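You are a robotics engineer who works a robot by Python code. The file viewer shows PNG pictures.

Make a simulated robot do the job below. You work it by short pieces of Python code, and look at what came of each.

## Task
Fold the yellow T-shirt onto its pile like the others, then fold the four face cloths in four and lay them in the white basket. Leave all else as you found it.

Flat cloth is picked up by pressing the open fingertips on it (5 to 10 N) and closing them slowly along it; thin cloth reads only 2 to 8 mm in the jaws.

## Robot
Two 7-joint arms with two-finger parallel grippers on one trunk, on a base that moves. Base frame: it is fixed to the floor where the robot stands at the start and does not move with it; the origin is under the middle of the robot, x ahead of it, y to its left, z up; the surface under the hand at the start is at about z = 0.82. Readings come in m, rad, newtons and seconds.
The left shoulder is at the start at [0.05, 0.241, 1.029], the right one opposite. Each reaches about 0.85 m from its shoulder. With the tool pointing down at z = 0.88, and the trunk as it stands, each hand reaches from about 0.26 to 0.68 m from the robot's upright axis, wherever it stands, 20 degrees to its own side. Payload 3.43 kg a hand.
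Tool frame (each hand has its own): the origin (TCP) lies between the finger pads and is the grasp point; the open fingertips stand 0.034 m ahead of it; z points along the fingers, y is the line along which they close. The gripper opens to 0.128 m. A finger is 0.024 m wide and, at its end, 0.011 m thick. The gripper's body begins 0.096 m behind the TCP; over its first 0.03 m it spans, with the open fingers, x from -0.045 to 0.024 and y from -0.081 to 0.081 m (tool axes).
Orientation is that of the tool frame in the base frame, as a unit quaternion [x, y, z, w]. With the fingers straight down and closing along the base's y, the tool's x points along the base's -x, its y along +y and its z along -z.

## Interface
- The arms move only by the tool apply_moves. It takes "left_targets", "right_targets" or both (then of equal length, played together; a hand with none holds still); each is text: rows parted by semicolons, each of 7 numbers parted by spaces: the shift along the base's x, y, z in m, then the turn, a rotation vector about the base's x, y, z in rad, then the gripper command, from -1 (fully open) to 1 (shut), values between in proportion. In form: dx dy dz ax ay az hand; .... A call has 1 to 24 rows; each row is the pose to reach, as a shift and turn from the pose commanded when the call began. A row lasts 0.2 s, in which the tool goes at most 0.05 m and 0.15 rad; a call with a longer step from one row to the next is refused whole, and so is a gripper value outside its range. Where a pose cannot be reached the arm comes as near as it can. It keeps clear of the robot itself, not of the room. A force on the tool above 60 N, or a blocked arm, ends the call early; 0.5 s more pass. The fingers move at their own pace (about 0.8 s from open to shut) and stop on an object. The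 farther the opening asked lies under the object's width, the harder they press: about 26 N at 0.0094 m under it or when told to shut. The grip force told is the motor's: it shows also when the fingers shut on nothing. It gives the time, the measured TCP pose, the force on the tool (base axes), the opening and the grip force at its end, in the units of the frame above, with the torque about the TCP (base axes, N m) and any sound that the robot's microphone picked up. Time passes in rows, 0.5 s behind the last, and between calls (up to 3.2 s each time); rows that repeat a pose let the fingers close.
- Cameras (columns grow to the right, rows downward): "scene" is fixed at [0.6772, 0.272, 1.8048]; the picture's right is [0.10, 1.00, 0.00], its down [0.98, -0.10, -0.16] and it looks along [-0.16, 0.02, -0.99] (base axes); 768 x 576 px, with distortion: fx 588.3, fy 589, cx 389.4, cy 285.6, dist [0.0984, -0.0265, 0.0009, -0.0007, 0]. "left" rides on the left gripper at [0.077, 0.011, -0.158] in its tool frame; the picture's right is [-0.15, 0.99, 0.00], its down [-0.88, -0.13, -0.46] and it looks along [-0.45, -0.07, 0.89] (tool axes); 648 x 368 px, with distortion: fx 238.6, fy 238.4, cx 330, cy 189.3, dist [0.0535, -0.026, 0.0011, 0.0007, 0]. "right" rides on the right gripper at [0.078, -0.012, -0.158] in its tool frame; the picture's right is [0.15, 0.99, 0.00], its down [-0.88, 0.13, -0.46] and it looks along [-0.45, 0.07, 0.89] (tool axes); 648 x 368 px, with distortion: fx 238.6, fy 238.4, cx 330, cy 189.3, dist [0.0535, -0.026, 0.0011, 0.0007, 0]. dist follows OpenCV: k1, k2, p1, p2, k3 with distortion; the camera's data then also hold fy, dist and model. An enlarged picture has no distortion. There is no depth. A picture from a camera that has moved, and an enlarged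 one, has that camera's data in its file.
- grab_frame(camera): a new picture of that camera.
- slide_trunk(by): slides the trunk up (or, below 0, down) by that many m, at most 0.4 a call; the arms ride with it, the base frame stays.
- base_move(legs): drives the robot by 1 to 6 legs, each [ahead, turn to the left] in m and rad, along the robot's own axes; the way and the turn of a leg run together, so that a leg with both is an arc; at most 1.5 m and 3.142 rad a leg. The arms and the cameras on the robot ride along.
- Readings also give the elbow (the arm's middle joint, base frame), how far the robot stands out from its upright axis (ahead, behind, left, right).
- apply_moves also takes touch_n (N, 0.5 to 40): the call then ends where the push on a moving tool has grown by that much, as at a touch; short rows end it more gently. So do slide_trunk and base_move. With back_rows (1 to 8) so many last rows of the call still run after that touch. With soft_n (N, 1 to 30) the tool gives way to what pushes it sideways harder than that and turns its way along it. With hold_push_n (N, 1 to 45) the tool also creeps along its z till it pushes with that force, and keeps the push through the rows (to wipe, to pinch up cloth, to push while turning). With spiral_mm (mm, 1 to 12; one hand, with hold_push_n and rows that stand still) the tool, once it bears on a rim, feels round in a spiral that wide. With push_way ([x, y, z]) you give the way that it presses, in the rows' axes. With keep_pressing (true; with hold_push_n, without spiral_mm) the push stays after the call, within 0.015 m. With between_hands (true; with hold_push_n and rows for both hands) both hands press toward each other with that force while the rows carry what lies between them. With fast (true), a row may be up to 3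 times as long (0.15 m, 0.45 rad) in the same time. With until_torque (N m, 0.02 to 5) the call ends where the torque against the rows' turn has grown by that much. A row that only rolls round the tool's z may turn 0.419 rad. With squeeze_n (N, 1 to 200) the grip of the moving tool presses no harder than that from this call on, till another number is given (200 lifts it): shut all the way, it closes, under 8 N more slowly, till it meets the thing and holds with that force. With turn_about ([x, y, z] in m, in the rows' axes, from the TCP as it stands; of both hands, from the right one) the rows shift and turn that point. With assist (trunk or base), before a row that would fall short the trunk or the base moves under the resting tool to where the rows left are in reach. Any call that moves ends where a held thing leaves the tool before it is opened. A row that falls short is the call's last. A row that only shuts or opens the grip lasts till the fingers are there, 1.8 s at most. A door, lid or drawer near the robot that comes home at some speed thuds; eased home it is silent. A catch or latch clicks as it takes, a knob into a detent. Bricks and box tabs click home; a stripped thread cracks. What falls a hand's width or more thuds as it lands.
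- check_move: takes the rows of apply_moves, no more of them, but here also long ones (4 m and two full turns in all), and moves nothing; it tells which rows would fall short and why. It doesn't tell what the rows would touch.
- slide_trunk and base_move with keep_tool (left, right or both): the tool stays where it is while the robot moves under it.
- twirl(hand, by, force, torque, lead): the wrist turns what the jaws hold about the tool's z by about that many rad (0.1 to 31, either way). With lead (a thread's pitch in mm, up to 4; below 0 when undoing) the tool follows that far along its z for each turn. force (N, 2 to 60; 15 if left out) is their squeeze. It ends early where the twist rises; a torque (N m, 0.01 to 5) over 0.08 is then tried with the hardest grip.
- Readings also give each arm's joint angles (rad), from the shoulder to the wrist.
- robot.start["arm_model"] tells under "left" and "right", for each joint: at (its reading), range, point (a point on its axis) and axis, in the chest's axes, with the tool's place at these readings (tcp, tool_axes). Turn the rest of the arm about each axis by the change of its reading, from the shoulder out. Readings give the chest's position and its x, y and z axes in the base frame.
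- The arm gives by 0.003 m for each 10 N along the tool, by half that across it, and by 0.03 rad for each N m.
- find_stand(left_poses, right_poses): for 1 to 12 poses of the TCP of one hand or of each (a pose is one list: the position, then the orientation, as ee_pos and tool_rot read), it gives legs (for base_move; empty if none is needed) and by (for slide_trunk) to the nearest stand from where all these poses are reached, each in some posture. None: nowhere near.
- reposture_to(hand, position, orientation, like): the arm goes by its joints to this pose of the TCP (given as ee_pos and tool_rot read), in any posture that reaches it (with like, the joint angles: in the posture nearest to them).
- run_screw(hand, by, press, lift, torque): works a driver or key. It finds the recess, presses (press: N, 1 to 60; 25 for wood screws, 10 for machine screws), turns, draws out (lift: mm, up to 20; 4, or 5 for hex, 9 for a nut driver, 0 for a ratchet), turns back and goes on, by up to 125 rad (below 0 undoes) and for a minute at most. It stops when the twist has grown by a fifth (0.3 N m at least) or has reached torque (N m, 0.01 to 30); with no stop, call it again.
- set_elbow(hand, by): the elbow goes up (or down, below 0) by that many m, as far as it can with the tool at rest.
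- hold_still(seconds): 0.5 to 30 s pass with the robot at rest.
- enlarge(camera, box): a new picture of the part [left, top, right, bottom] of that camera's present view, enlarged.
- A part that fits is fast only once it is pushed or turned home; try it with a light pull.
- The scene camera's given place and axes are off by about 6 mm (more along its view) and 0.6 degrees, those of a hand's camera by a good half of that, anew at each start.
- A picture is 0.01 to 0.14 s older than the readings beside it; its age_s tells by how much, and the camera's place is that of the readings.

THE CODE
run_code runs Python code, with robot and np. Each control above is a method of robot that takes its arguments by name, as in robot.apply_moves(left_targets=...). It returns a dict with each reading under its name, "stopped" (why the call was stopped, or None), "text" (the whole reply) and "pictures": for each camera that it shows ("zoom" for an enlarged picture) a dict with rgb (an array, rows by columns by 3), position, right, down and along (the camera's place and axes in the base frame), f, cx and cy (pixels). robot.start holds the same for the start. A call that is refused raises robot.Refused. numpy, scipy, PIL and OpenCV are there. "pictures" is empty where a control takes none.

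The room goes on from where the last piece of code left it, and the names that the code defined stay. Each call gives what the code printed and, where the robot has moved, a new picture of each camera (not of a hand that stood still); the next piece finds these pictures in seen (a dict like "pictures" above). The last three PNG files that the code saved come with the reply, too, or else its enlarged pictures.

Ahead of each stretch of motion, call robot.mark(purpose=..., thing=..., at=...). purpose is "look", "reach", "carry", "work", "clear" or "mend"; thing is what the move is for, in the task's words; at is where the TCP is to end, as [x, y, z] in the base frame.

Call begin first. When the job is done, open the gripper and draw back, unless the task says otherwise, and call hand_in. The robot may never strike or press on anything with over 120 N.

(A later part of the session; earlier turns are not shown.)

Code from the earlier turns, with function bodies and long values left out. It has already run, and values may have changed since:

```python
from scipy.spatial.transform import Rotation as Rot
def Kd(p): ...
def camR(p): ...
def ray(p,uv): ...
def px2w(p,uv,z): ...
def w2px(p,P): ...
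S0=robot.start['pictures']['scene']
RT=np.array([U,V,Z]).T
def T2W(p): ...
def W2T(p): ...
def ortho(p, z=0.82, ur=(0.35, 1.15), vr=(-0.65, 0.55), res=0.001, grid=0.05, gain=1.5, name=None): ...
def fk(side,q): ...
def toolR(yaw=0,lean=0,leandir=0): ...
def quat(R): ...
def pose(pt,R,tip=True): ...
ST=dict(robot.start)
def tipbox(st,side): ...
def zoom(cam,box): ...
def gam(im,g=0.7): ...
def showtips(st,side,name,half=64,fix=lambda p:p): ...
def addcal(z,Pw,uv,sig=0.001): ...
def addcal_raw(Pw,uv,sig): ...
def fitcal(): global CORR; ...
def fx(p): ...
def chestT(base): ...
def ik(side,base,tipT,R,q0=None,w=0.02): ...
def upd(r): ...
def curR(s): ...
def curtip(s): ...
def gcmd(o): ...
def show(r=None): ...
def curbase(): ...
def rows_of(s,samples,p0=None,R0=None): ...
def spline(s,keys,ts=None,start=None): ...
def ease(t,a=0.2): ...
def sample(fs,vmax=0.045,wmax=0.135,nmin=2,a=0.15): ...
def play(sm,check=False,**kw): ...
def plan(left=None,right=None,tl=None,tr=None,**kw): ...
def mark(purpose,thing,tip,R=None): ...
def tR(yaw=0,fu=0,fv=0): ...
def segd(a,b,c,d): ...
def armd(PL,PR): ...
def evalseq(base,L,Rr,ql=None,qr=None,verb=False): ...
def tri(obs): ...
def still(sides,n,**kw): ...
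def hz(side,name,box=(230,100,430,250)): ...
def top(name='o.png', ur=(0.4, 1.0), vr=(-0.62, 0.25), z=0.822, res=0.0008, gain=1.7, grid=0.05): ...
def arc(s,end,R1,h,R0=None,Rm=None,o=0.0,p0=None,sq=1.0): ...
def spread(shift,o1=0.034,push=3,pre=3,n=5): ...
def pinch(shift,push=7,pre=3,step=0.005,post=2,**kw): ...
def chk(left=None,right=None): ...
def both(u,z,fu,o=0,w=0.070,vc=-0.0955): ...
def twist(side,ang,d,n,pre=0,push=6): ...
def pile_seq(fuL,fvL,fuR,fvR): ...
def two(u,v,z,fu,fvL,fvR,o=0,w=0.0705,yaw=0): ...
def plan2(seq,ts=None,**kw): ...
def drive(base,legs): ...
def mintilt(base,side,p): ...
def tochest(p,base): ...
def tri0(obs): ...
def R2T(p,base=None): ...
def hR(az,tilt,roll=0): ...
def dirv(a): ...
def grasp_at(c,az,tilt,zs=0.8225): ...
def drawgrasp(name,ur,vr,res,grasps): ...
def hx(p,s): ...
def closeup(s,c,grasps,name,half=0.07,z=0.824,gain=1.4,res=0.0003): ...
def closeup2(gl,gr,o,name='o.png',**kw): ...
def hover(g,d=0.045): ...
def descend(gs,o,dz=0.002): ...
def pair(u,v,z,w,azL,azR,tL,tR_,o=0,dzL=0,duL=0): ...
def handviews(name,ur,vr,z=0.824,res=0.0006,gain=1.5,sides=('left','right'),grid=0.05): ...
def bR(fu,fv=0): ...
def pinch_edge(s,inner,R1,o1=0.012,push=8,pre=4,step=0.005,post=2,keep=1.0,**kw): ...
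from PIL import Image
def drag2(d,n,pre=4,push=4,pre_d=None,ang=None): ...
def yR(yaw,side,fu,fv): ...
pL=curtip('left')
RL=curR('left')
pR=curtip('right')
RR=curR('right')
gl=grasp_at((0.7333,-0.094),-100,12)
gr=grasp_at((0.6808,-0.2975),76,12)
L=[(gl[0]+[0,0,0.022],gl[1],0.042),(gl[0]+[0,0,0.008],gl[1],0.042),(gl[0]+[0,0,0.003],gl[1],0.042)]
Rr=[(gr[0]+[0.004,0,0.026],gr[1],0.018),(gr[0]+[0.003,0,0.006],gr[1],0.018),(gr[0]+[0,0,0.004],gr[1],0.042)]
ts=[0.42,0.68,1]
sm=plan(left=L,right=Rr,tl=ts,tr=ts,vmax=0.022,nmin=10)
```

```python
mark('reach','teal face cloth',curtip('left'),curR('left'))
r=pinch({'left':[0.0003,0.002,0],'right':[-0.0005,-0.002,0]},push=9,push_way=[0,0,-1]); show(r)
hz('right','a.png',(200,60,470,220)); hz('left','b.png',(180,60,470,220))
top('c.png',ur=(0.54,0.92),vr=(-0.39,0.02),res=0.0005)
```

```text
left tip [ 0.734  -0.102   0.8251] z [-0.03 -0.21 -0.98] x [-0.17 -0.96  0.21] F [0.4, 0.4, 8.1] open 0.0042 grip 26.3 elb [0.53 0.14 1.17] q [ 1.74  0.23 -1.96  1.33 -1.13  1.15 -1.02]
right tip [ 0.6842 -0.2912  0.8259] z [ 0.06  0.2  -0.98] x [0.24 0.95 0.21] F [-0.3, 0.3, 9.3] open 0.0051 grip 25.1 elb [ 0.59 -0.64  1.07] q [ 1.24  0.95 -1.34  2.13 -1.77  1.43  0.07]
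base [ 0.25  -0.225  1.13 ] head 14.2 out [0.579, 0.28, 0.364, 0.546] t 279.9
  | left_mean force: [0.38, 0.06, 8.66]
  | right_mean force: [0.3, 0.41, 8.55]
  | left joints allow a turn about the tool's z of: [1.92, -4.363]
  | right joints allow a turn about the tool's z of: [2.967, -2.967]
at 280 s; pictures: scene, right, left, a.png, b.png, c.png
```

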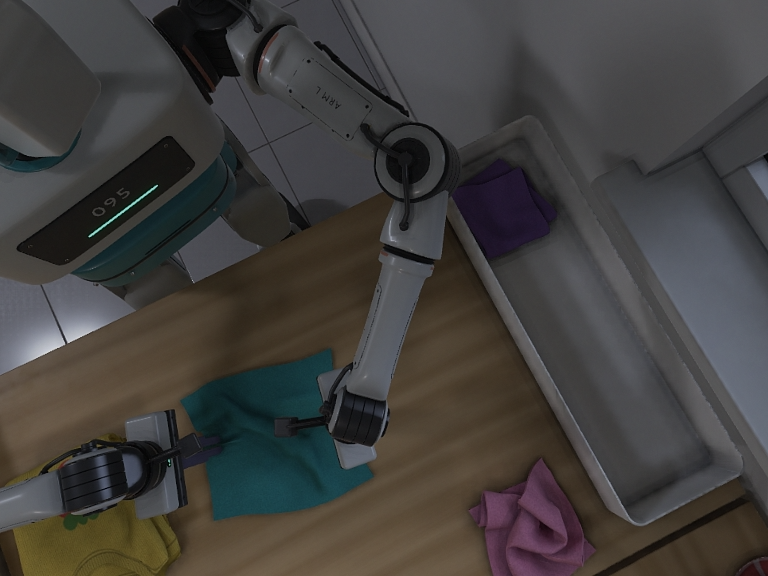

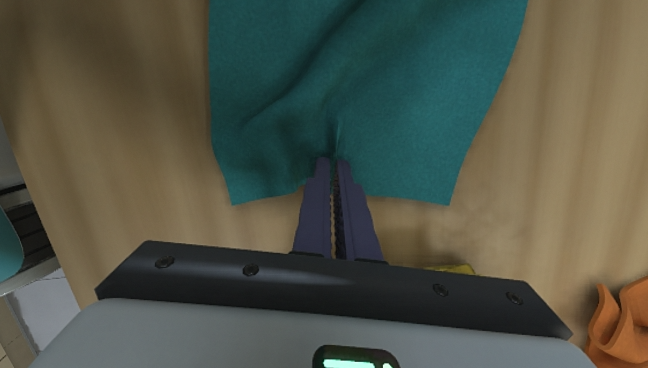

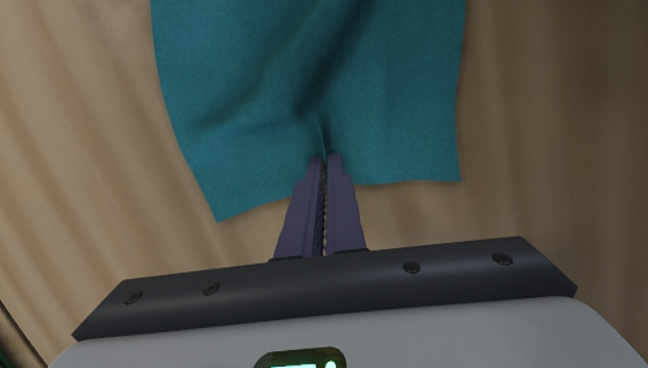

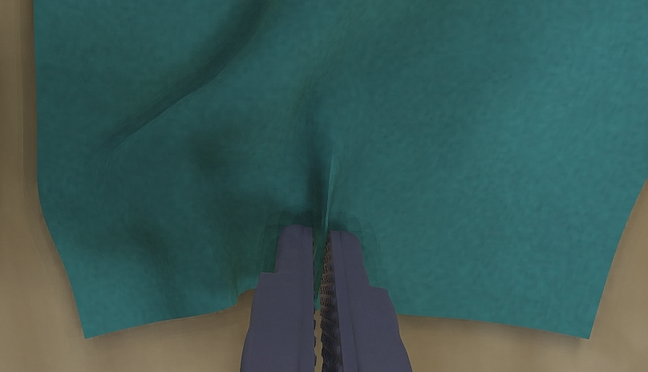

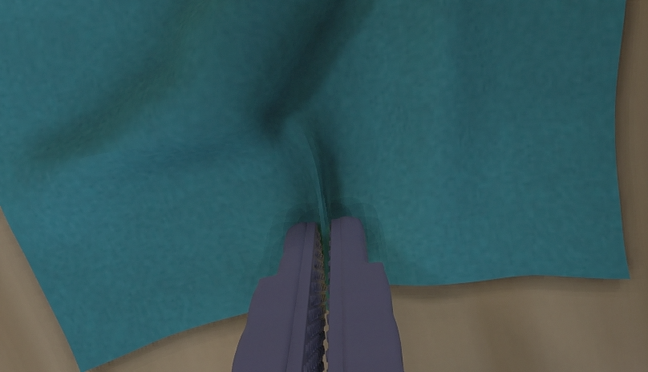

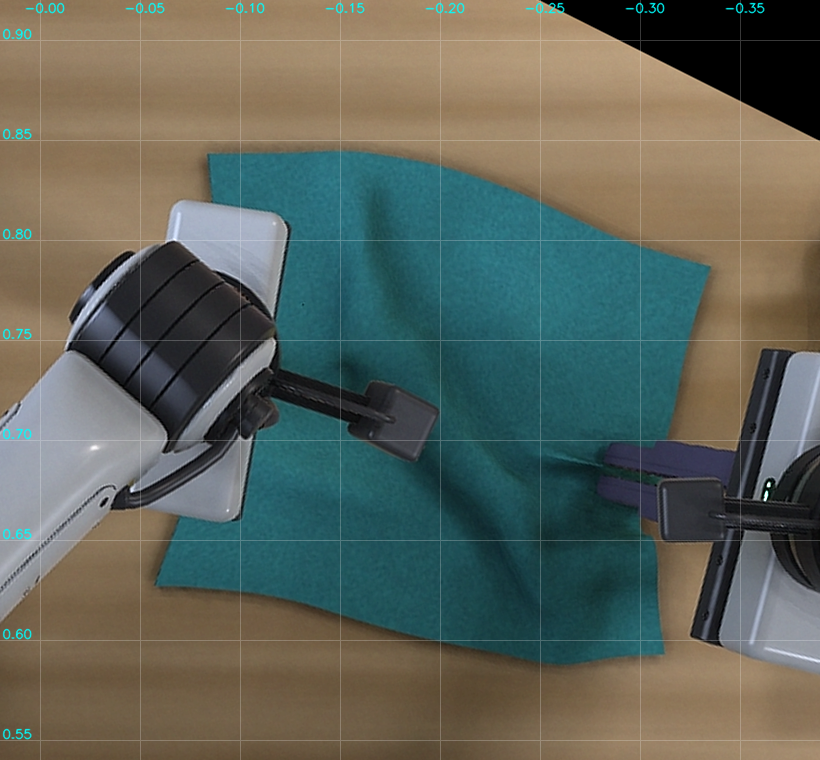

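```python
def two2(u,v,z,yaw,fu,sp,w=0.102,o=0):
    d=Rot.from_euler('z',yaw,degrees=True).as_matrix()@np.array([0,w,0]); c=np.array([u,v,z])
    return (c+d,yR(yaw,'left',fu,-sp),o),(c-d,yR(yaw,'right',fu,sp),o)
seq=[two2(0.715,-0.19,0.875,-13,2,16,w=0.101),two2(0.765,-0.16,0.945,-10,10,21),two2(0.815,-0.135,0.968,-7,16,22)]
lay=[two2(0.80,-0.135,0.935,-7,16,22),two2(0.765,-0.135,0.895,-7,16,22),two2(0.72,-0.135,0.858,-7,16,20),two2(0.69,-0.135,0.836,-7,15,18)]
print(evalseq(curbase(),[a for a,b in seq+lay],[b for a,b in seq+lay],np.array(ST['left_joint angles']),np.array(ST['right_joint angles']),verb=True))
sm=plan2(seq,vmax=0.03)
if play(sm,check=True):
    mark('work','teal face cloth',seq[-1][0][0],seq[-1][0][1])
    r=play(sm); show(r)
```

```text
[0.    0.    0.221 0.164 1.325 2.161] [ 1.78  0.3  -1.89  1.33 -1.06  1.22 -1.14] [ 1.31  0.99 -1.26  2.16 -1.68  1.45  0.04]
[0.    0.    0.228 0.188 1.245 2.046] [ 1.84  0.4  -1.81  1.25 -1.01  1.24 -1.23] [ 1.44  0.91 -1.19  2.05 -1.67  1.48 -0.04]
[0.    0.    0.229 0.188 1.125 1.874] [ 1.84  0.4  -1.79  1.13 -1.02  1.21 -1.28] [ 1.49  0.8  -1.21  1.87 -1.74  1.47 -0.16]
[0.    0.    0.229 0.203 1.247 1.956] [ 1.81  0.45 -1.82  1.25 -1.06  1.12 -1.24] [ 1.43  0.83 -1.24  1.96 -1.8   1.41 -0.11]
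[0.    0.    0.229 0.228 1.458 2.1  ] [ 1.78  0.55 -1.87  1.46 -1.14  1.   -1.16] [ 1.34  0.87 -1.28  2.1  -1.9   1.36 -0.  ]
[0.    0.    0.226 0.248 1.69  2.24 ] [ 1.79  0.64 -1.95  1.69 -1.28  0.89 -1.01] [ 1.27  0.87 -1.34  2.24 -2.03  1.39  0.15]
[0.    0.    0.224 0.254 1.81  2.302] [ 1.8   0.67 -2.01  1.81 -1.38  0.85 -0.89] [ 1.24  0.84 -1.39  2.3  -2.1   1.42  0.23]
errL 0.000 errR 0.000 dist 0.221 elbV 0.25 q4L 1.13 q4R 1.87
check 9 rows: every row is in reach
left tip [ 0.8266 -0.0303  0.9623] z [ 0.21 -0.39 -0.9 ] x [-0.16 -0.92  0.36] F [-0.7, -0.1, 1.1] open 0.0039 grip 26.7 elb [0.49 0.19 1.2 ] q [ 1.83  0.41 -1.79  1.15 -1.03  1.2  -1.28]
right tip [ 0.8019 -0.237   0.9637] z [ 0.29  0.33 -0.9 ] x [0.07 0.93 0.36] F [0.1, -0.4, 0.5] open 0.0045 grip 24.3 elb [ 0.63 -0.6   1.11] q [ 1.46  0.8  -1.18  1.88 -1.75  1.48 -0.17]
base [ 0.252 -0.225  1.13 ] head 14.2 out [0.658, 0.28, 0.417, 0.52] t 282.1
  | left joints allow a turn about the tool's z of: [1.745, -4.538]
  | right joints allow a turn about the tool's z of: [3.142, -2.793]
at 282 s; pictures: scene, right, left
```

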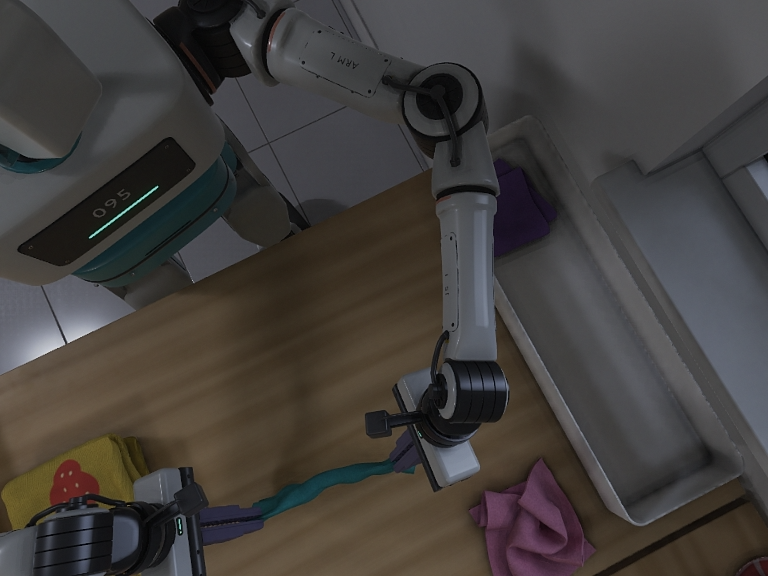

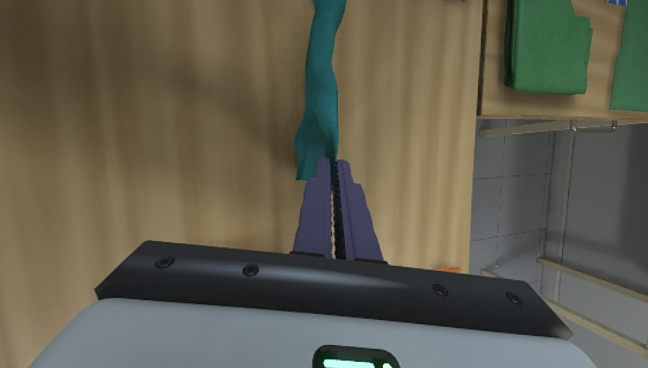

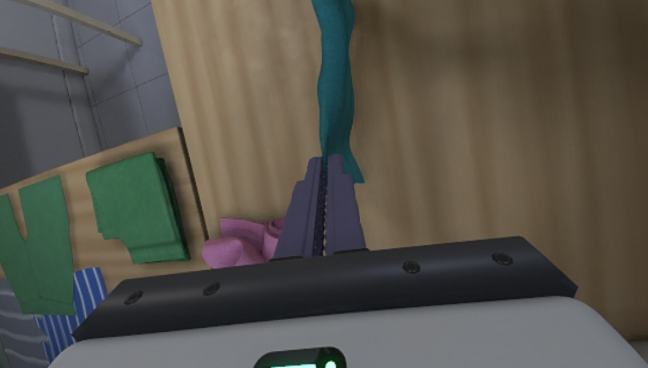

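```python
lay=[two2(0.808,-0.135,0.937,-7,16,22),two2(0.775,-0.135,0.898,-7,16,22),two2(0.725,-0.135,0.858,-7,17,20),two2(0.686,-0.135,0.838,-7,17,18)]
sm=plan2(lay,vmax=0.022)
if play(sm,check=True):
    mark('work','teal face cloth',lay[-1][0][0],lay[-1][0][1])
    r=play(sm); show(r)
    top('c.png',ur=(0.6,0.9),vr=(-0.32,0.06),res=0.0004)
    handviews('a.png',(0.62,0.86),(-0.30,0.03),res=0.0005)
```

```text
check 11 rows: every row is in reach
left tip [ 0.6966 -0.0357  0.8388] z [ 0.23 -0.33 -0.92] x [-0.16 -0.94  0.3 ] F [-0.1, -0.2, -0.7] open 0.0039 grip 26.0 elb [0.44 0.26 1.18] q [ 1.83  0.69 -2.04  1.87 -1.41  0.82 -0.85]
right tip [ 0.6737 -0.2341  0.8367] z [ 0.31  0.26 -0.91] x [0.07 0.95 0.3 ] F [-0.2, -0.6, 0.1] open 0.0045 grip 23.8 elb [ 0.62 -0.6   1.06] q [ 1.23  0.82 -1.39  2.34 -2.15  1.46  0.27]
base [ 0.251 -0.225  1.13 ] head 14.2 out [0.526, 0.28, 0.494, 0.518] t 287.1
  | left joints allow a turn about the tool's z of: [2.094, -4.189]
  | right joints allow a turn about the tool's z of: [3.142, -3.84]
at 287 s; pictures: scene, right, left, c.png, a.png
```

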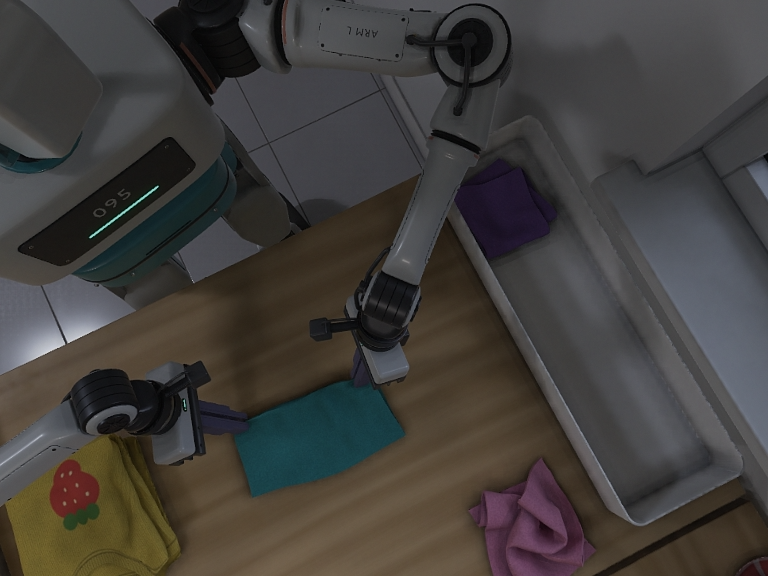

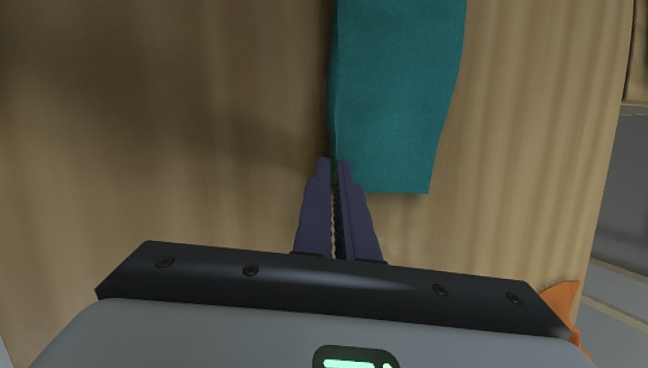

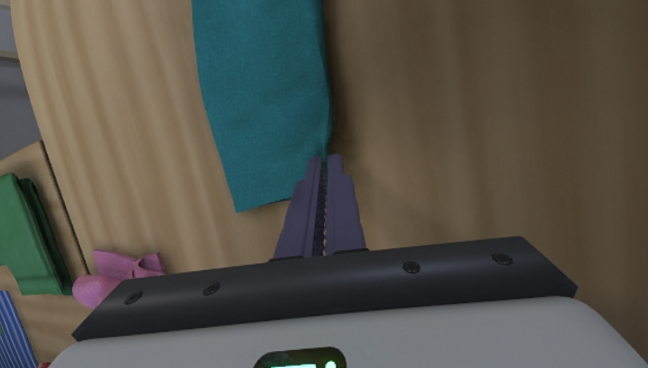

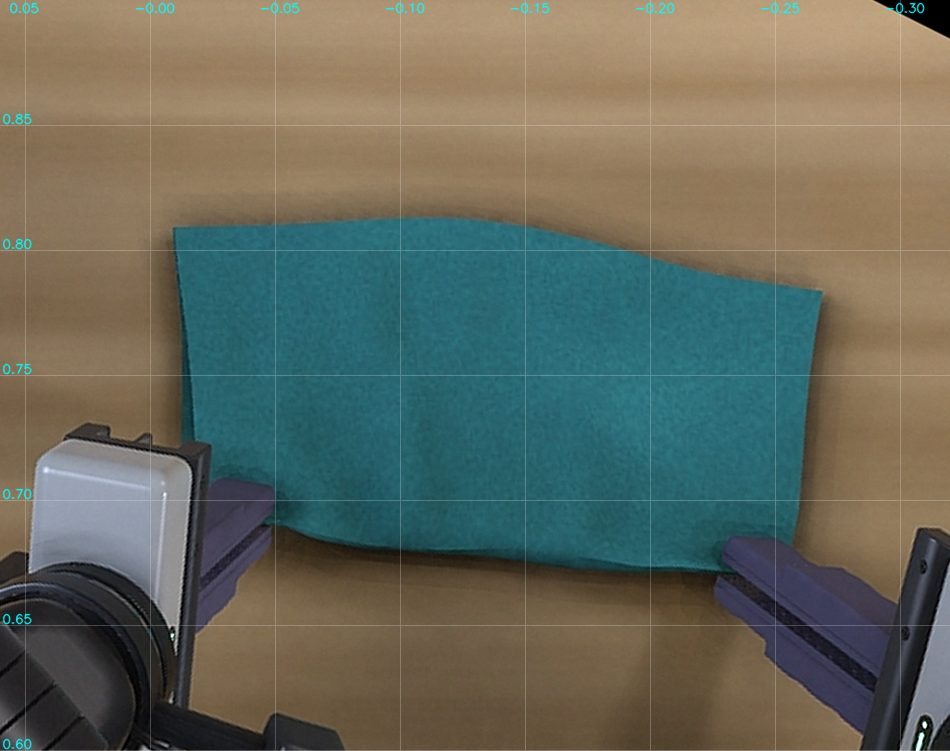

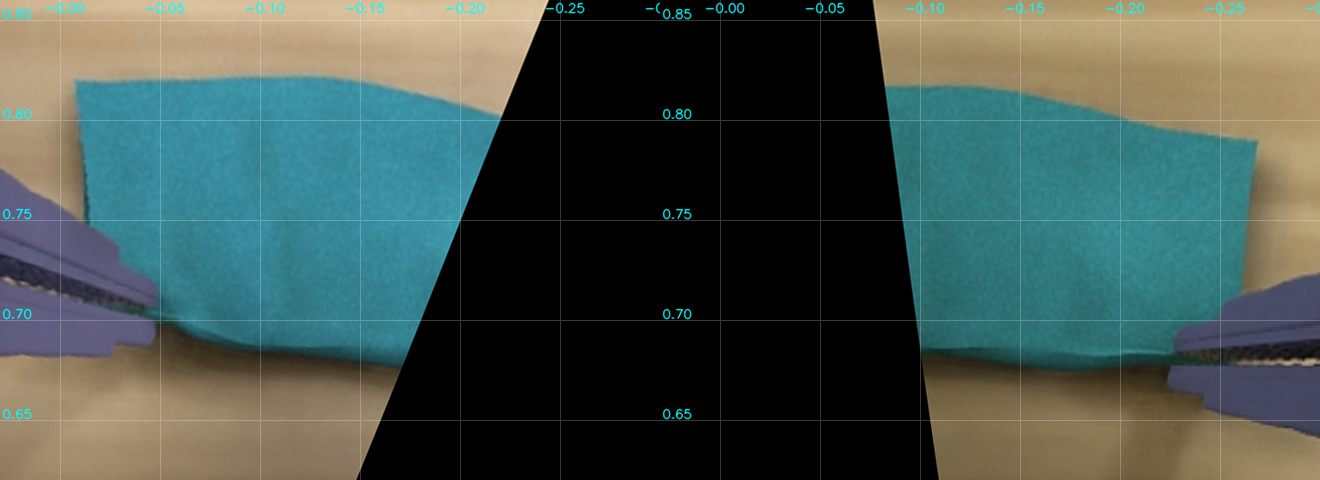

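```python
pL=curtip('left'); RL=curR('left'); pR=curtip('right'); RR=curR('right')
L=[(pL+[-0.004,0.001,0.0],RL,0.026),(pL+[-0.022,0.006,0.006],RL,0.026),(pL+[-0.028,0.004,0.035],RL,0.026)]
Rr=[(pR+[-0.004,-0.001,0.0],RR,0.026),(pR+[-0.020,-0.006,0.006],yR(-7,'right',13,18),0.026),(pR+[-0.024,-0.010,0.035],yR(-7,'right',10,18),0.026)]
sm1=plan(left=L,right=Rr,tl=[0.4,0.72,1],tr=[0.4,0.72,1],nmin=7,a=0.01)
print(evalseq(curbase(),sm1['left'],sm1['right'],np.array(ST['left_joint angles']),np.array(ST['right_joint angles'])))
L2=L+[(np.array([0.715,-0.125,0.915]),hR(-7,10),0.062)]
R2=Rr+[(np.array([0.74,-0.31,0.96]),hR(50,18),0.042)]
ts=[0.15,0.28,0.40,1]
sm=plan(left=L2,right=R2,tl=ts,tr=ts,a=0.08)
print(evalseq(curbase(),sm['left'],sm['right'],np.array(ST['left_joint angles']),np.array(ST['right_joint angles'])))
if play(sm,check=True):
    mark('clear','teal face cloth',L2[-1][0],L2[-1][1])
    r=play(sm); show(r)
    top('c.png',ur=(0.6,0.9),vr=(-0.32,0.06),res=0.0004)
    handviews('a.png',(0.62,0.86),(-0.30,0.03),res=0.0005)
```

```text
errL 0.000 errR 0.000 dist 0.220 elbV 0.27 q4L 1.87 q4R 2.34
errL 0.000 errR 0.000 dist 0.197 elbV 0.27 q4L 1.61 q4R 2.06
check 22 rows: every row is in reach
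left tip [ 0.7162 -0.1256  0.9147] z [ 0.17 -0.02 -0.99] x [ 0.98 -0.12  0.17] F [0.2, 0.3, -0.7] open 0.0618 grip 0.0 elb [0.5  0.11 1.27] q [ 2.07  0.14 -2.01  1.6  -1.21  1.14  0.95]
right tip [ 0.7399 -0.3128  0.9621] z [ 0.2   0.24 -0.95] x [0.61 0.73 0.31] F [-0.6, -0.2, 0.3] open 0.0418 grip 0.0 elb [ 0.6  -0.64  1.11] q [ 1.45  0.99 -1.11  2.06 -1.59  1.63  0.42]
base [ 0.252 -0.225  1.13 ] head 14.2 out [0.531, 0.28, 0.329, 0.559] t 292.4
  | left joints allow a turn about the tool's z of: [4.014, -2.443]
  | right joints allow a turn about the tool's z of: [2.443, -3.316]
at 292 s; pictures: scene, right, left, c.png, a.png
```

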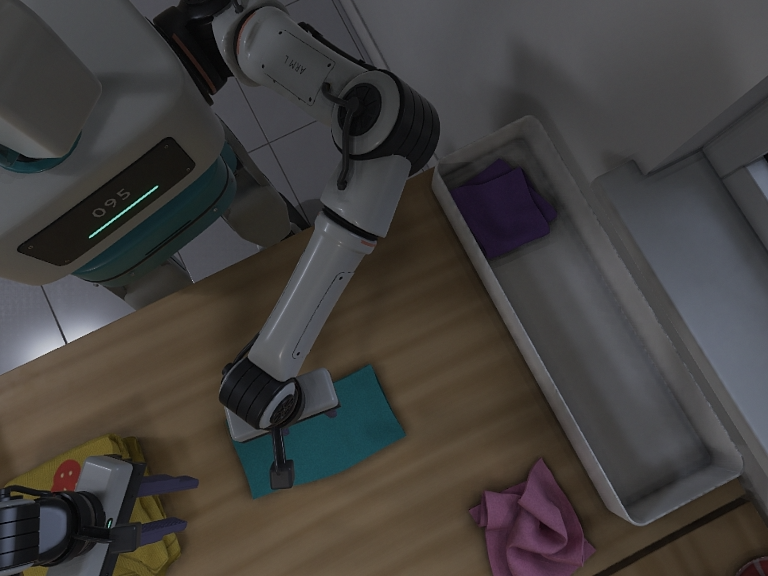

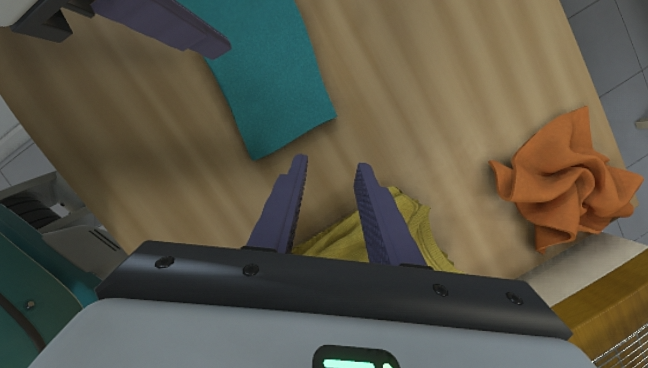

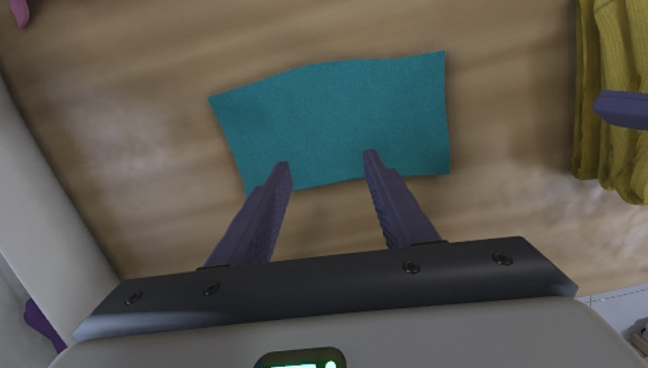

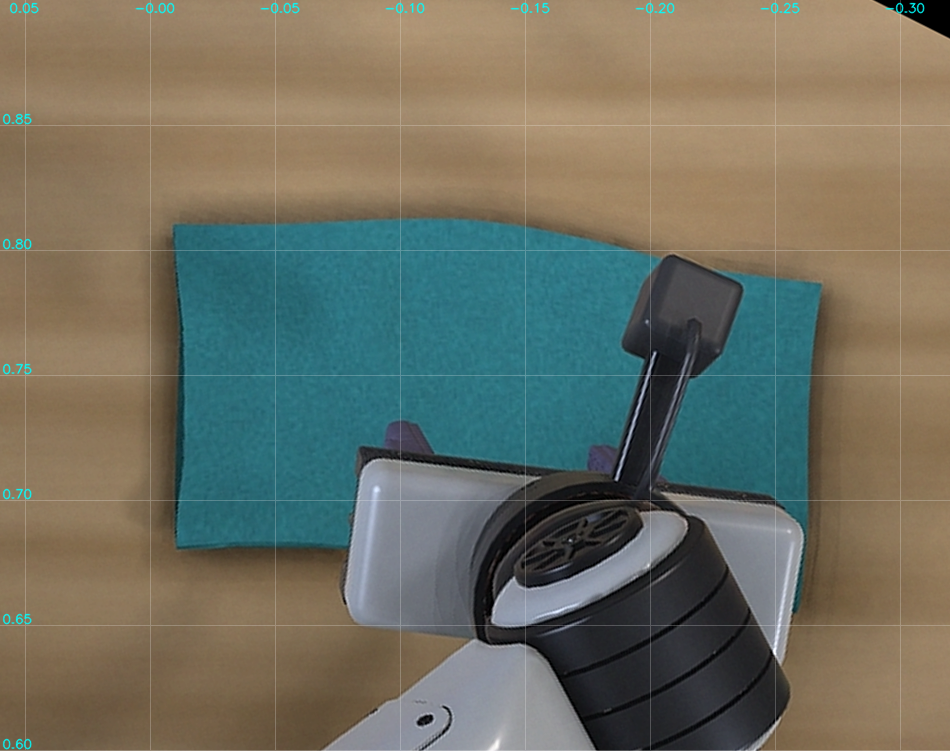

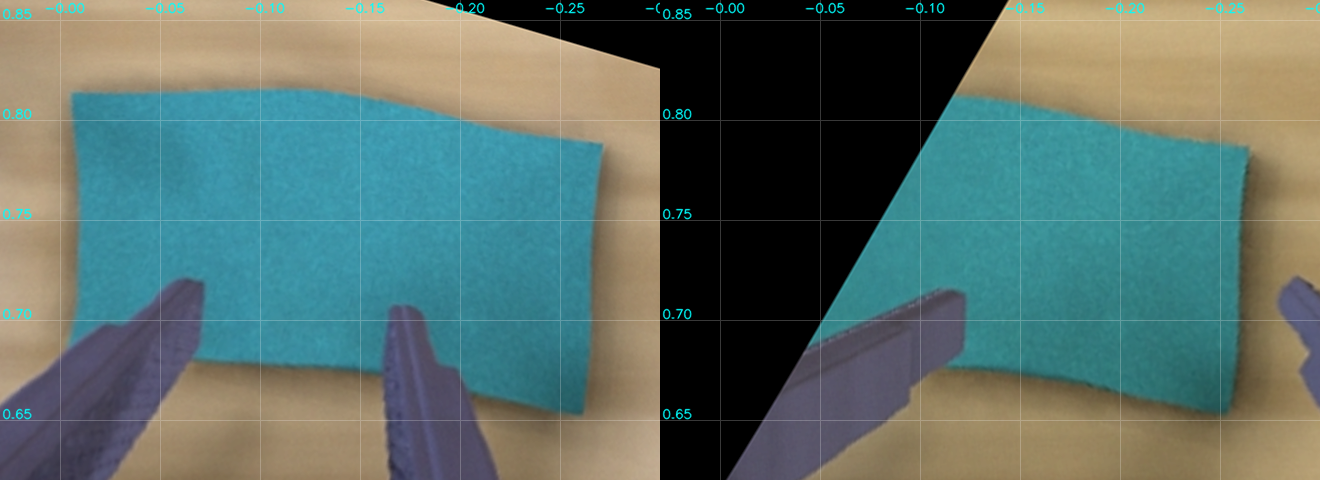

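```python
g=(np.array([0.736,-0.136,0.8265]),hR(-3,0))
mark('reach','teal face cloth',g[0],g[1])
sm=plan(left=[(g[0]+[0,0,0.022],g[1],0.062),(g[0]+[0,0,0.003],g[1],0.062)],vmax=0.025,nmin=5)
r=play(sm); show(r)
r=pinch({'left':[0.001,0,0]},push=9,push_way=[0,0,-1],step=0.006); show(r)
hz('left','b.png',(160,20,500,240))
top('c.png',ur=(0.6,0.9),vr=(-0.32,0.06),res=0.0004)
handviews('a.png',(0.62,0.86),(-0.30,0.03),res=0.0005)
```

```text
left tip [ 0.7338 -0.1358  0.8292] z [ 0. -0. -1.] x [ 1.   -0.05  0.  ] F [0.9, 0.0, 1.4] open 0.0618 grip 0.0 elb [0.54 0.07 1.2 ] q [ 1.83 -0.01 -2.06  1.26 -1.15  1.2   0.84]
right tip [ 0.7397 -0.3126  0.962 ] z [ 0.2   0.24 -0.95] x [0.61 0.73 0.31] F [0.0, 0.8, -1.2] open 0.0418 grip 0.1 elb [ 0.6  -0.64  1.11] q [ 1.45  0.99 -1.11  2.06 -1.6   1.63  0.42]
base [ 0.251 -0.225  1.13 ] head 14.2 out [0.584, 0.28, 0.3, 0.559] t 293.8
  | left joints allow a turn about the tool's z of: [3.84, -2.443]
left tip [ 0.7362 -0.1368  0.8269] z [ 0.01 -0.   -1.  ] x [ 1.   -0.05  0.01] F [0.5, -2.0, 7.9] open 0.0132 grip 25.9 elb [0.54 0.07 1.2 ] q [ 1.82 -0.01 -2.06  1.26 -1.16  1.19  0.84]
right tip [ 0.7391 -0.3125  0.9613] z [ 0.2   0.24 -0.95] x [0.61 0.73 0.31] F [-0.9, 0.4, -0.8] open 0.0418 grip 0.0 elb [ 0.6  -0.64  1.11] q [ 1.44  0.99 -1.11  2.07 -1.6   1.63  0.42]
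base [ 0.251 -0.225  1.13 ] head 14.2 out [0.584, 0.28, 0.3, 0.559] t 297.6
  | left_mean force: [0.19, -1.37, 9.16]
  | right_mean force: [-0.24, -0.16, 0.12]
  | left joints allow a turn about the tool's z of: [3.84, -2.443]
at 298 s; pictures: scene, left, b.png, c.png, a.png
```

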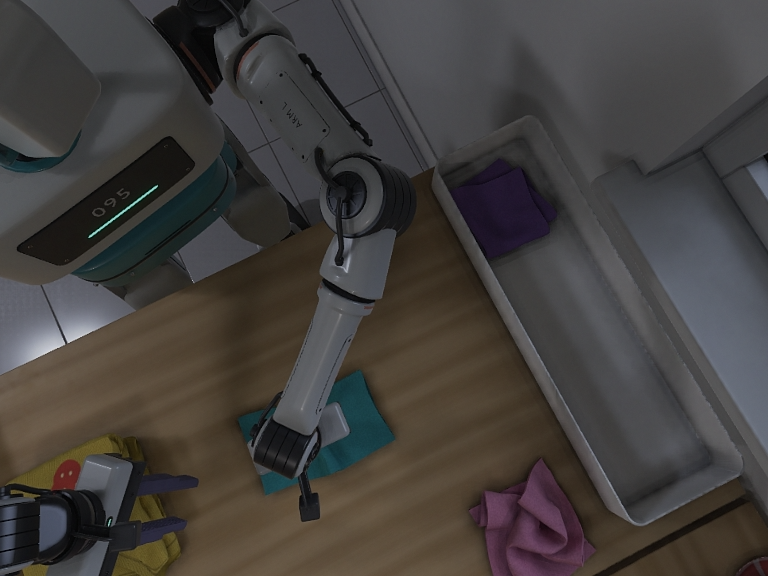

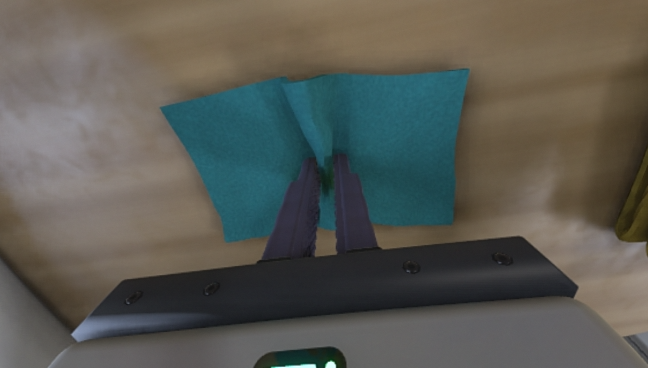

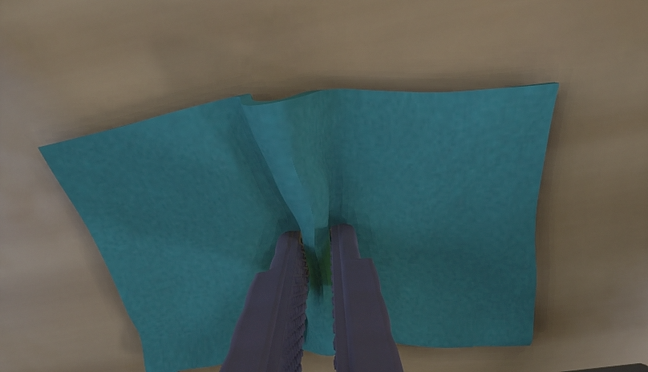

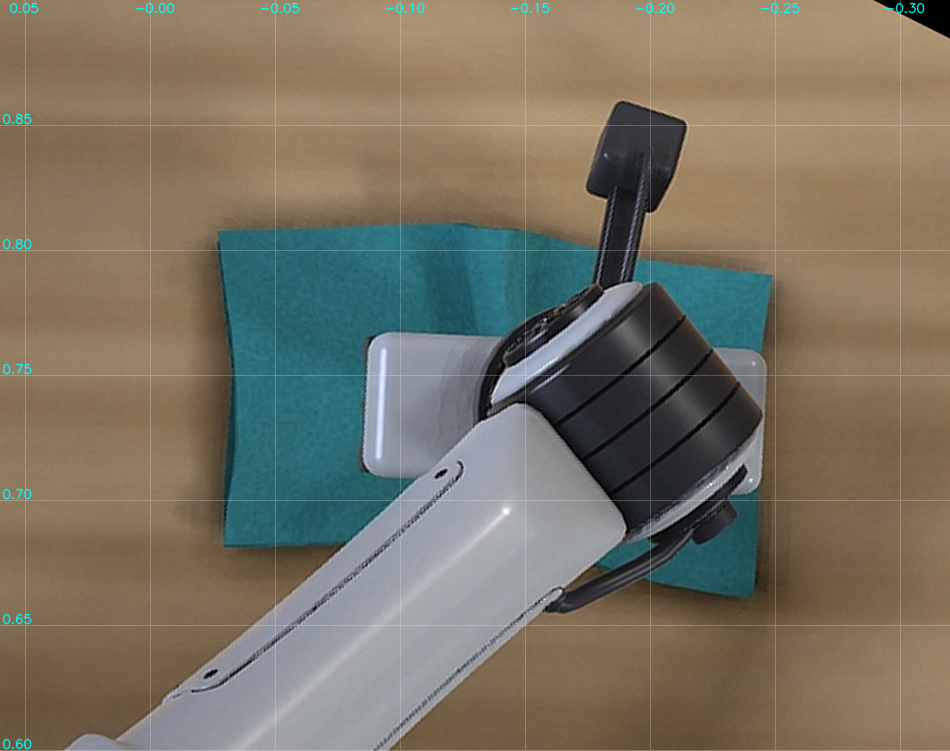

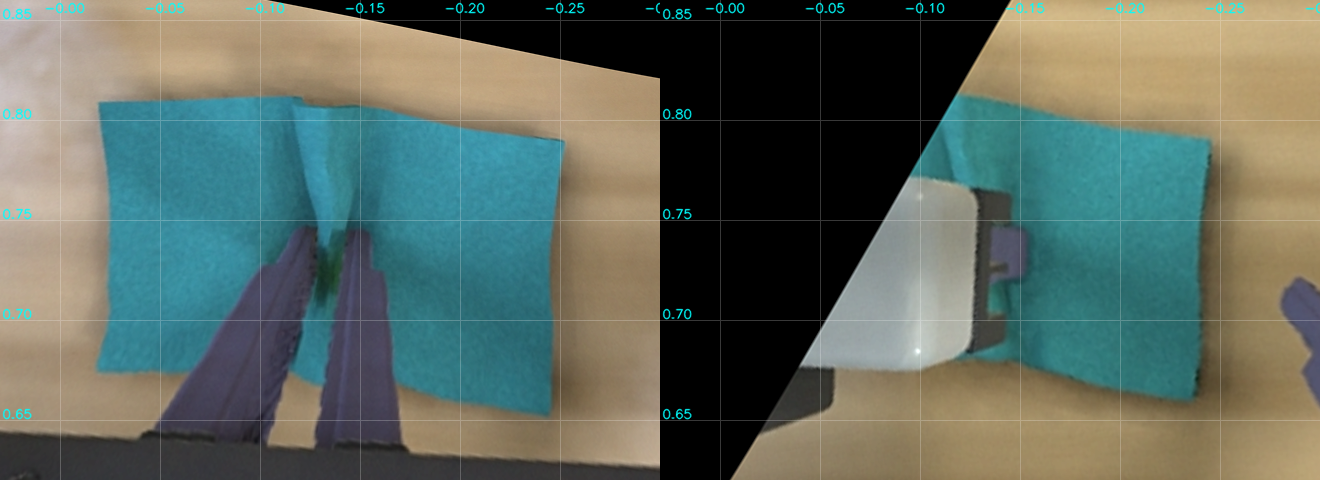

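```python
p=curtip('left')
L=[(p+[0,0,0.06],hR(-3,0),0),(p+[-0.002,0.004,0.125],hR(-6,0),0),(np.array([0.725,-0.10,1.0]),hR(-22,0),0)]
sm=plan(left=L,vmax=0.025)
if play(sm,check=True):
    mark('work','teal face cloth',L[-1][0],L[-1][1])
    r=play(sm); show(r)
    hz('left','a.png',(200,70,450,260))
    pr=robot.grab_frame(camera='right')['pictures']['right']; Image.fromarray(pr['rgb']).save('b.png')
    q=w2px(fx(S0),T2W([curtip('left')-[0,0,0.05]]))[0]; z=zoom('scene',[q[0]-70,q[1]-60,q[0]+70,q[1]+60]); Image.fromarray(gam(z['rgb'],0.7)).save('c.png')
```

```text
check 12 rows: every row is in reach
left tip [ 0.7245 -0.098   0.9948] z [-0.01  0.   -1.  ] x [ 0.93 -0.38 -0.01] F [1.2, 0.3, 0.4] open 0.0124 grip 24.3 elb [0.51 0.11 1.27] q [ 2.05  0.12 -1.85  1.26 -1.05  1.54  0.43]
right tip [ 0.7397 -0.3124  0.9609] z [ 0.2   0.24 -0.95] x [0.61 0.73 0.31] F [0.2, 0.4, 1.0] open 0.0418 grip 0.1 elb [ 0.6  -0.64  1.11] q [ 1.44  0.99 -1.11  2.07 -1.6   1.63  0.42]
base [ 0.253 -0.224  1.13 ] head 14.2 out [0.569, 0.28, 0.328, 0.559] t 300.3
  | left joints allow a turn about the tool's z of: [3.491, -2.967]
at 301 s; pictures: scene, left, a.png, b.png, c.png
```

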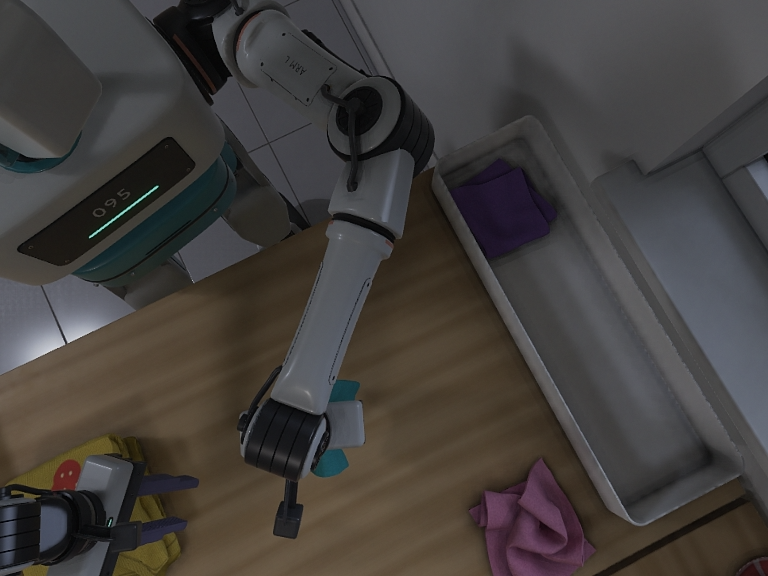

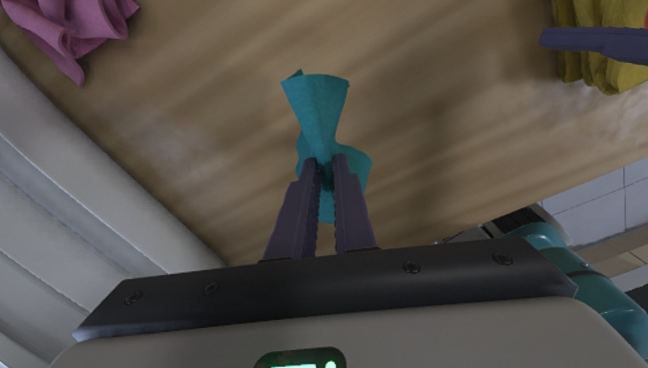

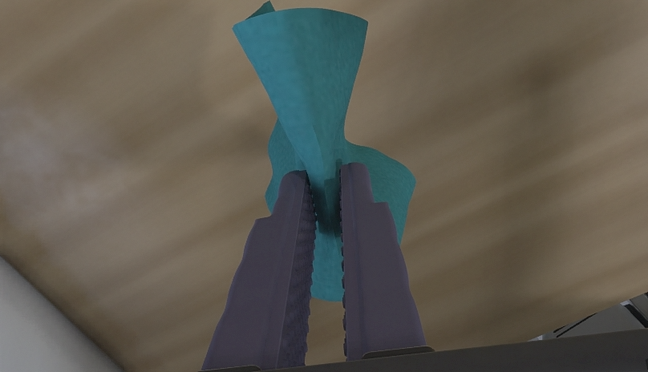

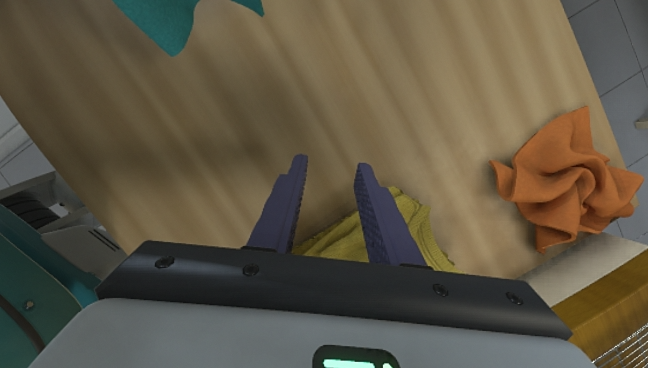

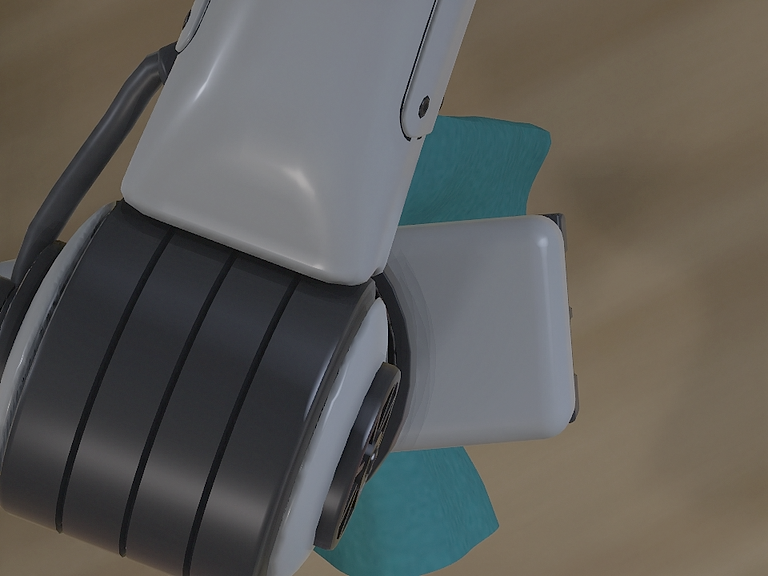

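```python
zr=hz('right','a.png',(90,0,290,90))
pr=hx(robot.grab_frame(camera='right')['pictures']['right'],'right'); pl=hx(robot.grab_frame(camera='left')['pictures']['left'],'left')
print(tri([(pr,(175,56)),(pl,(371,163))]))
print(tri([(pr,(175,56)),(pl,(368,175))]))
for z in (0.87,0.885,0.90):
    print(z,W2T(px2w(pr,[(175,56),(263,15),(110,0),(196,5)],z)).round(3))
```

```text
[ 0.66291118 -0.1303856   0.88564145]
[ 0.65356733 -0.12155929  0.87820964]
0.87 [[ 0.659 -0.122  0.87 ]
 [ 0.765 -0.136  0.87 ]
 [ 0.635 -0.042  0.87 ]
 [ 0.709 -0.093  0.87 ]]
0.885 [[ 0.663 -0.13   0.885]
 [ 0.764 -0.144  0.885]
 [ 0.64  -0.055  0.885]
 [ 0.711 -0.103  0.885]]
0.9 [[ 0.667 -0.139  0.9  ]
 [ 0.763 -0.152  0.9  ]
 [ 0.646 -0.068  0.9  ]
 [ 0.712 -0.113  0.9  ]]
at 302 s; pictures: a.png
```

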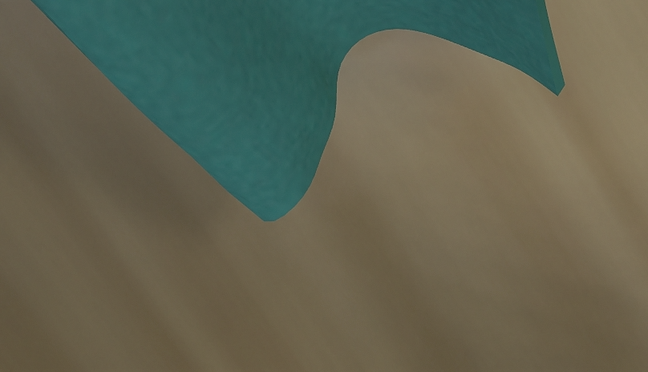

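```python
b0=curbase()
carry=[(np.array([0.70,0.0,1.05]),bR(0)@Rot.from_euler('z',-40,degrees=True).as_matrix(),0),(np.array([0.655,0.20,1.062]),bR(-2),0),(np.array([0.635,0.30,1.055]),bR(-4),0),(np.array([0.636,0.311,1.0]),bR(-6),0)]
print((RT.T@carry[0][1]).round(2))
lay=[(np.array([0.642,0.311,0.955]),bR(-10),0),(np.array([0.66,0.311,0.928]),bR(-14),0),(np.array([0.695,0.311,0.893]),bR(-19),0),(np.array([0.73,0.311,0.865]),bR(-22),0),(np.array([0.752,0.311,0.849]),bR(-22),0),(np.array([0.785,0.311,0.853]),bR(-12),0)]
for h in (-4,-9,-14):
    b=(b0[0],b0[1],h,b0[3])
    ql,_,_,_=ik('left',b,curtip('left'),curR('left'),np.array(ST['left_joint angles']))
    print(h,evalseq(b,carry+lay,None,ql,verb=(h==-9)))
    q,e,a,P=ik('right',b,curtip('right'),curR('right'),np.array(ST['right_joint angles'])); print(q.round(2),e,P[3].round(2))
```

```text
[[ 0.64 -0.77  0.  ]
 [-0.77 -0.64  0.  ]
 [ 0.    0.   -1.  ]]
-4 errL 0.008 errR 0.000 dist 0.000 elbV 0.31 q4L 0.18 q4R 0.00
[ 1.51  0.53 -1.21  1.76 -1.65  1.6   0.26] 1.1612376084588497e-05 [ 0.55 -0.63  1.12]
[0.    0.    0.    0.229 1.815 0.   ] [ 2.32  0.99 -1.91  1.81 -1.11  1.77  0.09] 
[0.014 0.    0.    0.294 1.686 0.   ] [ 2.95  1.32 -2.52  1.69 -1.23  1.99 -1.13] 
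[0.057 0.    0.    0.298 1.365 0.   ] [ 2.89  1.36 -2.55  1.36 -1.41  1.99 -1.5 ] 
[0.04  0.    0.    0.304 1.39  0.   ] [ 2.82  1.45 -2.55  1.39 -1.49  1.99 -1.53] 
[0.015 0.    0.    0.308 1.443 0.   ] [ 2.77  1.52 -2.55  1.44 -1.54  1.99 -1.51] 
[0.    0.    0.    0.303 1.385 0.   ] [ 2.61  1.45 -2.55  1.39 -1.47  1.9  -1.53] 
[0.    0.    0.    0.272 1.12  0.   ] [ 2.24  1.21 -2.51  1.12 -1.26  1.73 -1.64] 
[0.    0.    0.    0.232 0.791 0.   ] [ 1.93  1.01 -2.44  0.79 -1.11  1.7  -1.78] 
[0.    0.    0.    0.205 0.553 0.   ] [ 1.76  0.89 -2.4   0.55 -1.03  1.71 -1.88] 
[0.    0.    0.    0.223 0.698 0.   ] [ 1.87  0.97 -2.38  0.7  -1.07  1.56 -1.81] 
-9 errL 0.057 errR 0.000 dist 0.000 elbV 0.31 q4L 0.55 q4R 0.00
[ 1.52  0.4  -1.23  1.66 -1.66  1.59  0.2 ] 1.560686018432225e-05 [ 0.54 -0.62  1.12]
-14 errL 0.101 errR 0.000 dist 0.000 elbV 0.29 q4L 0.72 q4R 0.00
[ 1.53  0.28 -1.24  1.56 -1.66  1.58  0.14] 2.0185911741072435e-05 [ 0.52 -0.61  1.13]
at 302 s; pictures: none, as the robot has not moved
```

```python
def Z(d): return Rot.from_euler('z',d,degrees=True).as_matrix()
carry=[(np.array([0.715,0.03,1.045]),Z(35)@bR(3,6),0),(np.array([0.675,0.20,1.055]),bR(10,6),0),(np.array([0.655,0.295,1.05]),bR(10,6),0),(np.array([0.642,0.311,1.0]),bR(2,3),0)]
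lay=[(np.array([0.644,0.311,0.955]),bR(-6),0),(np.array([0.66,0.311,0.928]),bR(-12),0),(np.array([0.695,0.311,0.893]),bR(-19),0),(np.array([0.73,0.311,0.865]),bR(-22),0),(np.array([0.752,0.311,0.849]),bR(-22),0),(np.array([0.785,0.311,0.853]),bR(-12),0)]
b=(b0[0],b0[1],-9,b0[3])
ql,_,_,_=ik('left',b,curtip('left'),curR('left'),np.array(ST['left_joint angles']))
print(evalseq(b,carry+lay,None,ql,verb=True))
```

```text
[0.    0.    0.    0.221 1.75  0.   ] [ 2.32  0.95 -1.96  1.75 -1.18  1.83 -0.06] 
[0.004 0.    0.    0.306 1.911 0.   ] [ 2.95  1.48 -2.37  1.91 -1.46  1.99 -1.04] 
[0.05  0.    0.    0.309 1.625 0.   ] [ 2.95  1.53 -2.4   1.63 -1.63  1.99 -1.39] 
[0.    0.    0.    0.316 1.688 0.   ] [ 1.56  1.71 -1.11  1.69 -1.58  1.99 -1.45] 
[0.    0.    0.    0.314 1.566 0.   ] [ 1.49  1.65 -1.2   1.57 -1.56  1.97 -1.49] 
[0.    0.    0.    0.306 1.423 0.   ] [ 1.45  1.52 -1.24  1.42 -1.6   1.98 -1.52] 
[0.    0.    0.    0.281 1.12  0.   ] [ 1.48  1.31 -1.37  1.12 -1.65  1.99 -1.61] 
[0.    0.    0.    0.245 0.791 0.   ] [ 1.46  1.1  -1.42  0.79 -1.71  1.95 -1.74] 
[0.    0.    0.    0.216 0.553 0.   ] [ 1.46  0.96 -1.44  0.55 -1.74  1.91 -1.84] 
[0.    0.    0.    0.234 0.698 0.   ] [ 1.46  1.04 -1.39  0.7  -1.72  1.79 -1.77] 
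errL 0.050 errR 0.000 dist 0.000 elbV 0.32 q4L 0.55 q4R 0.00
at 302 s; pictures: none, as the robot has not moved
```

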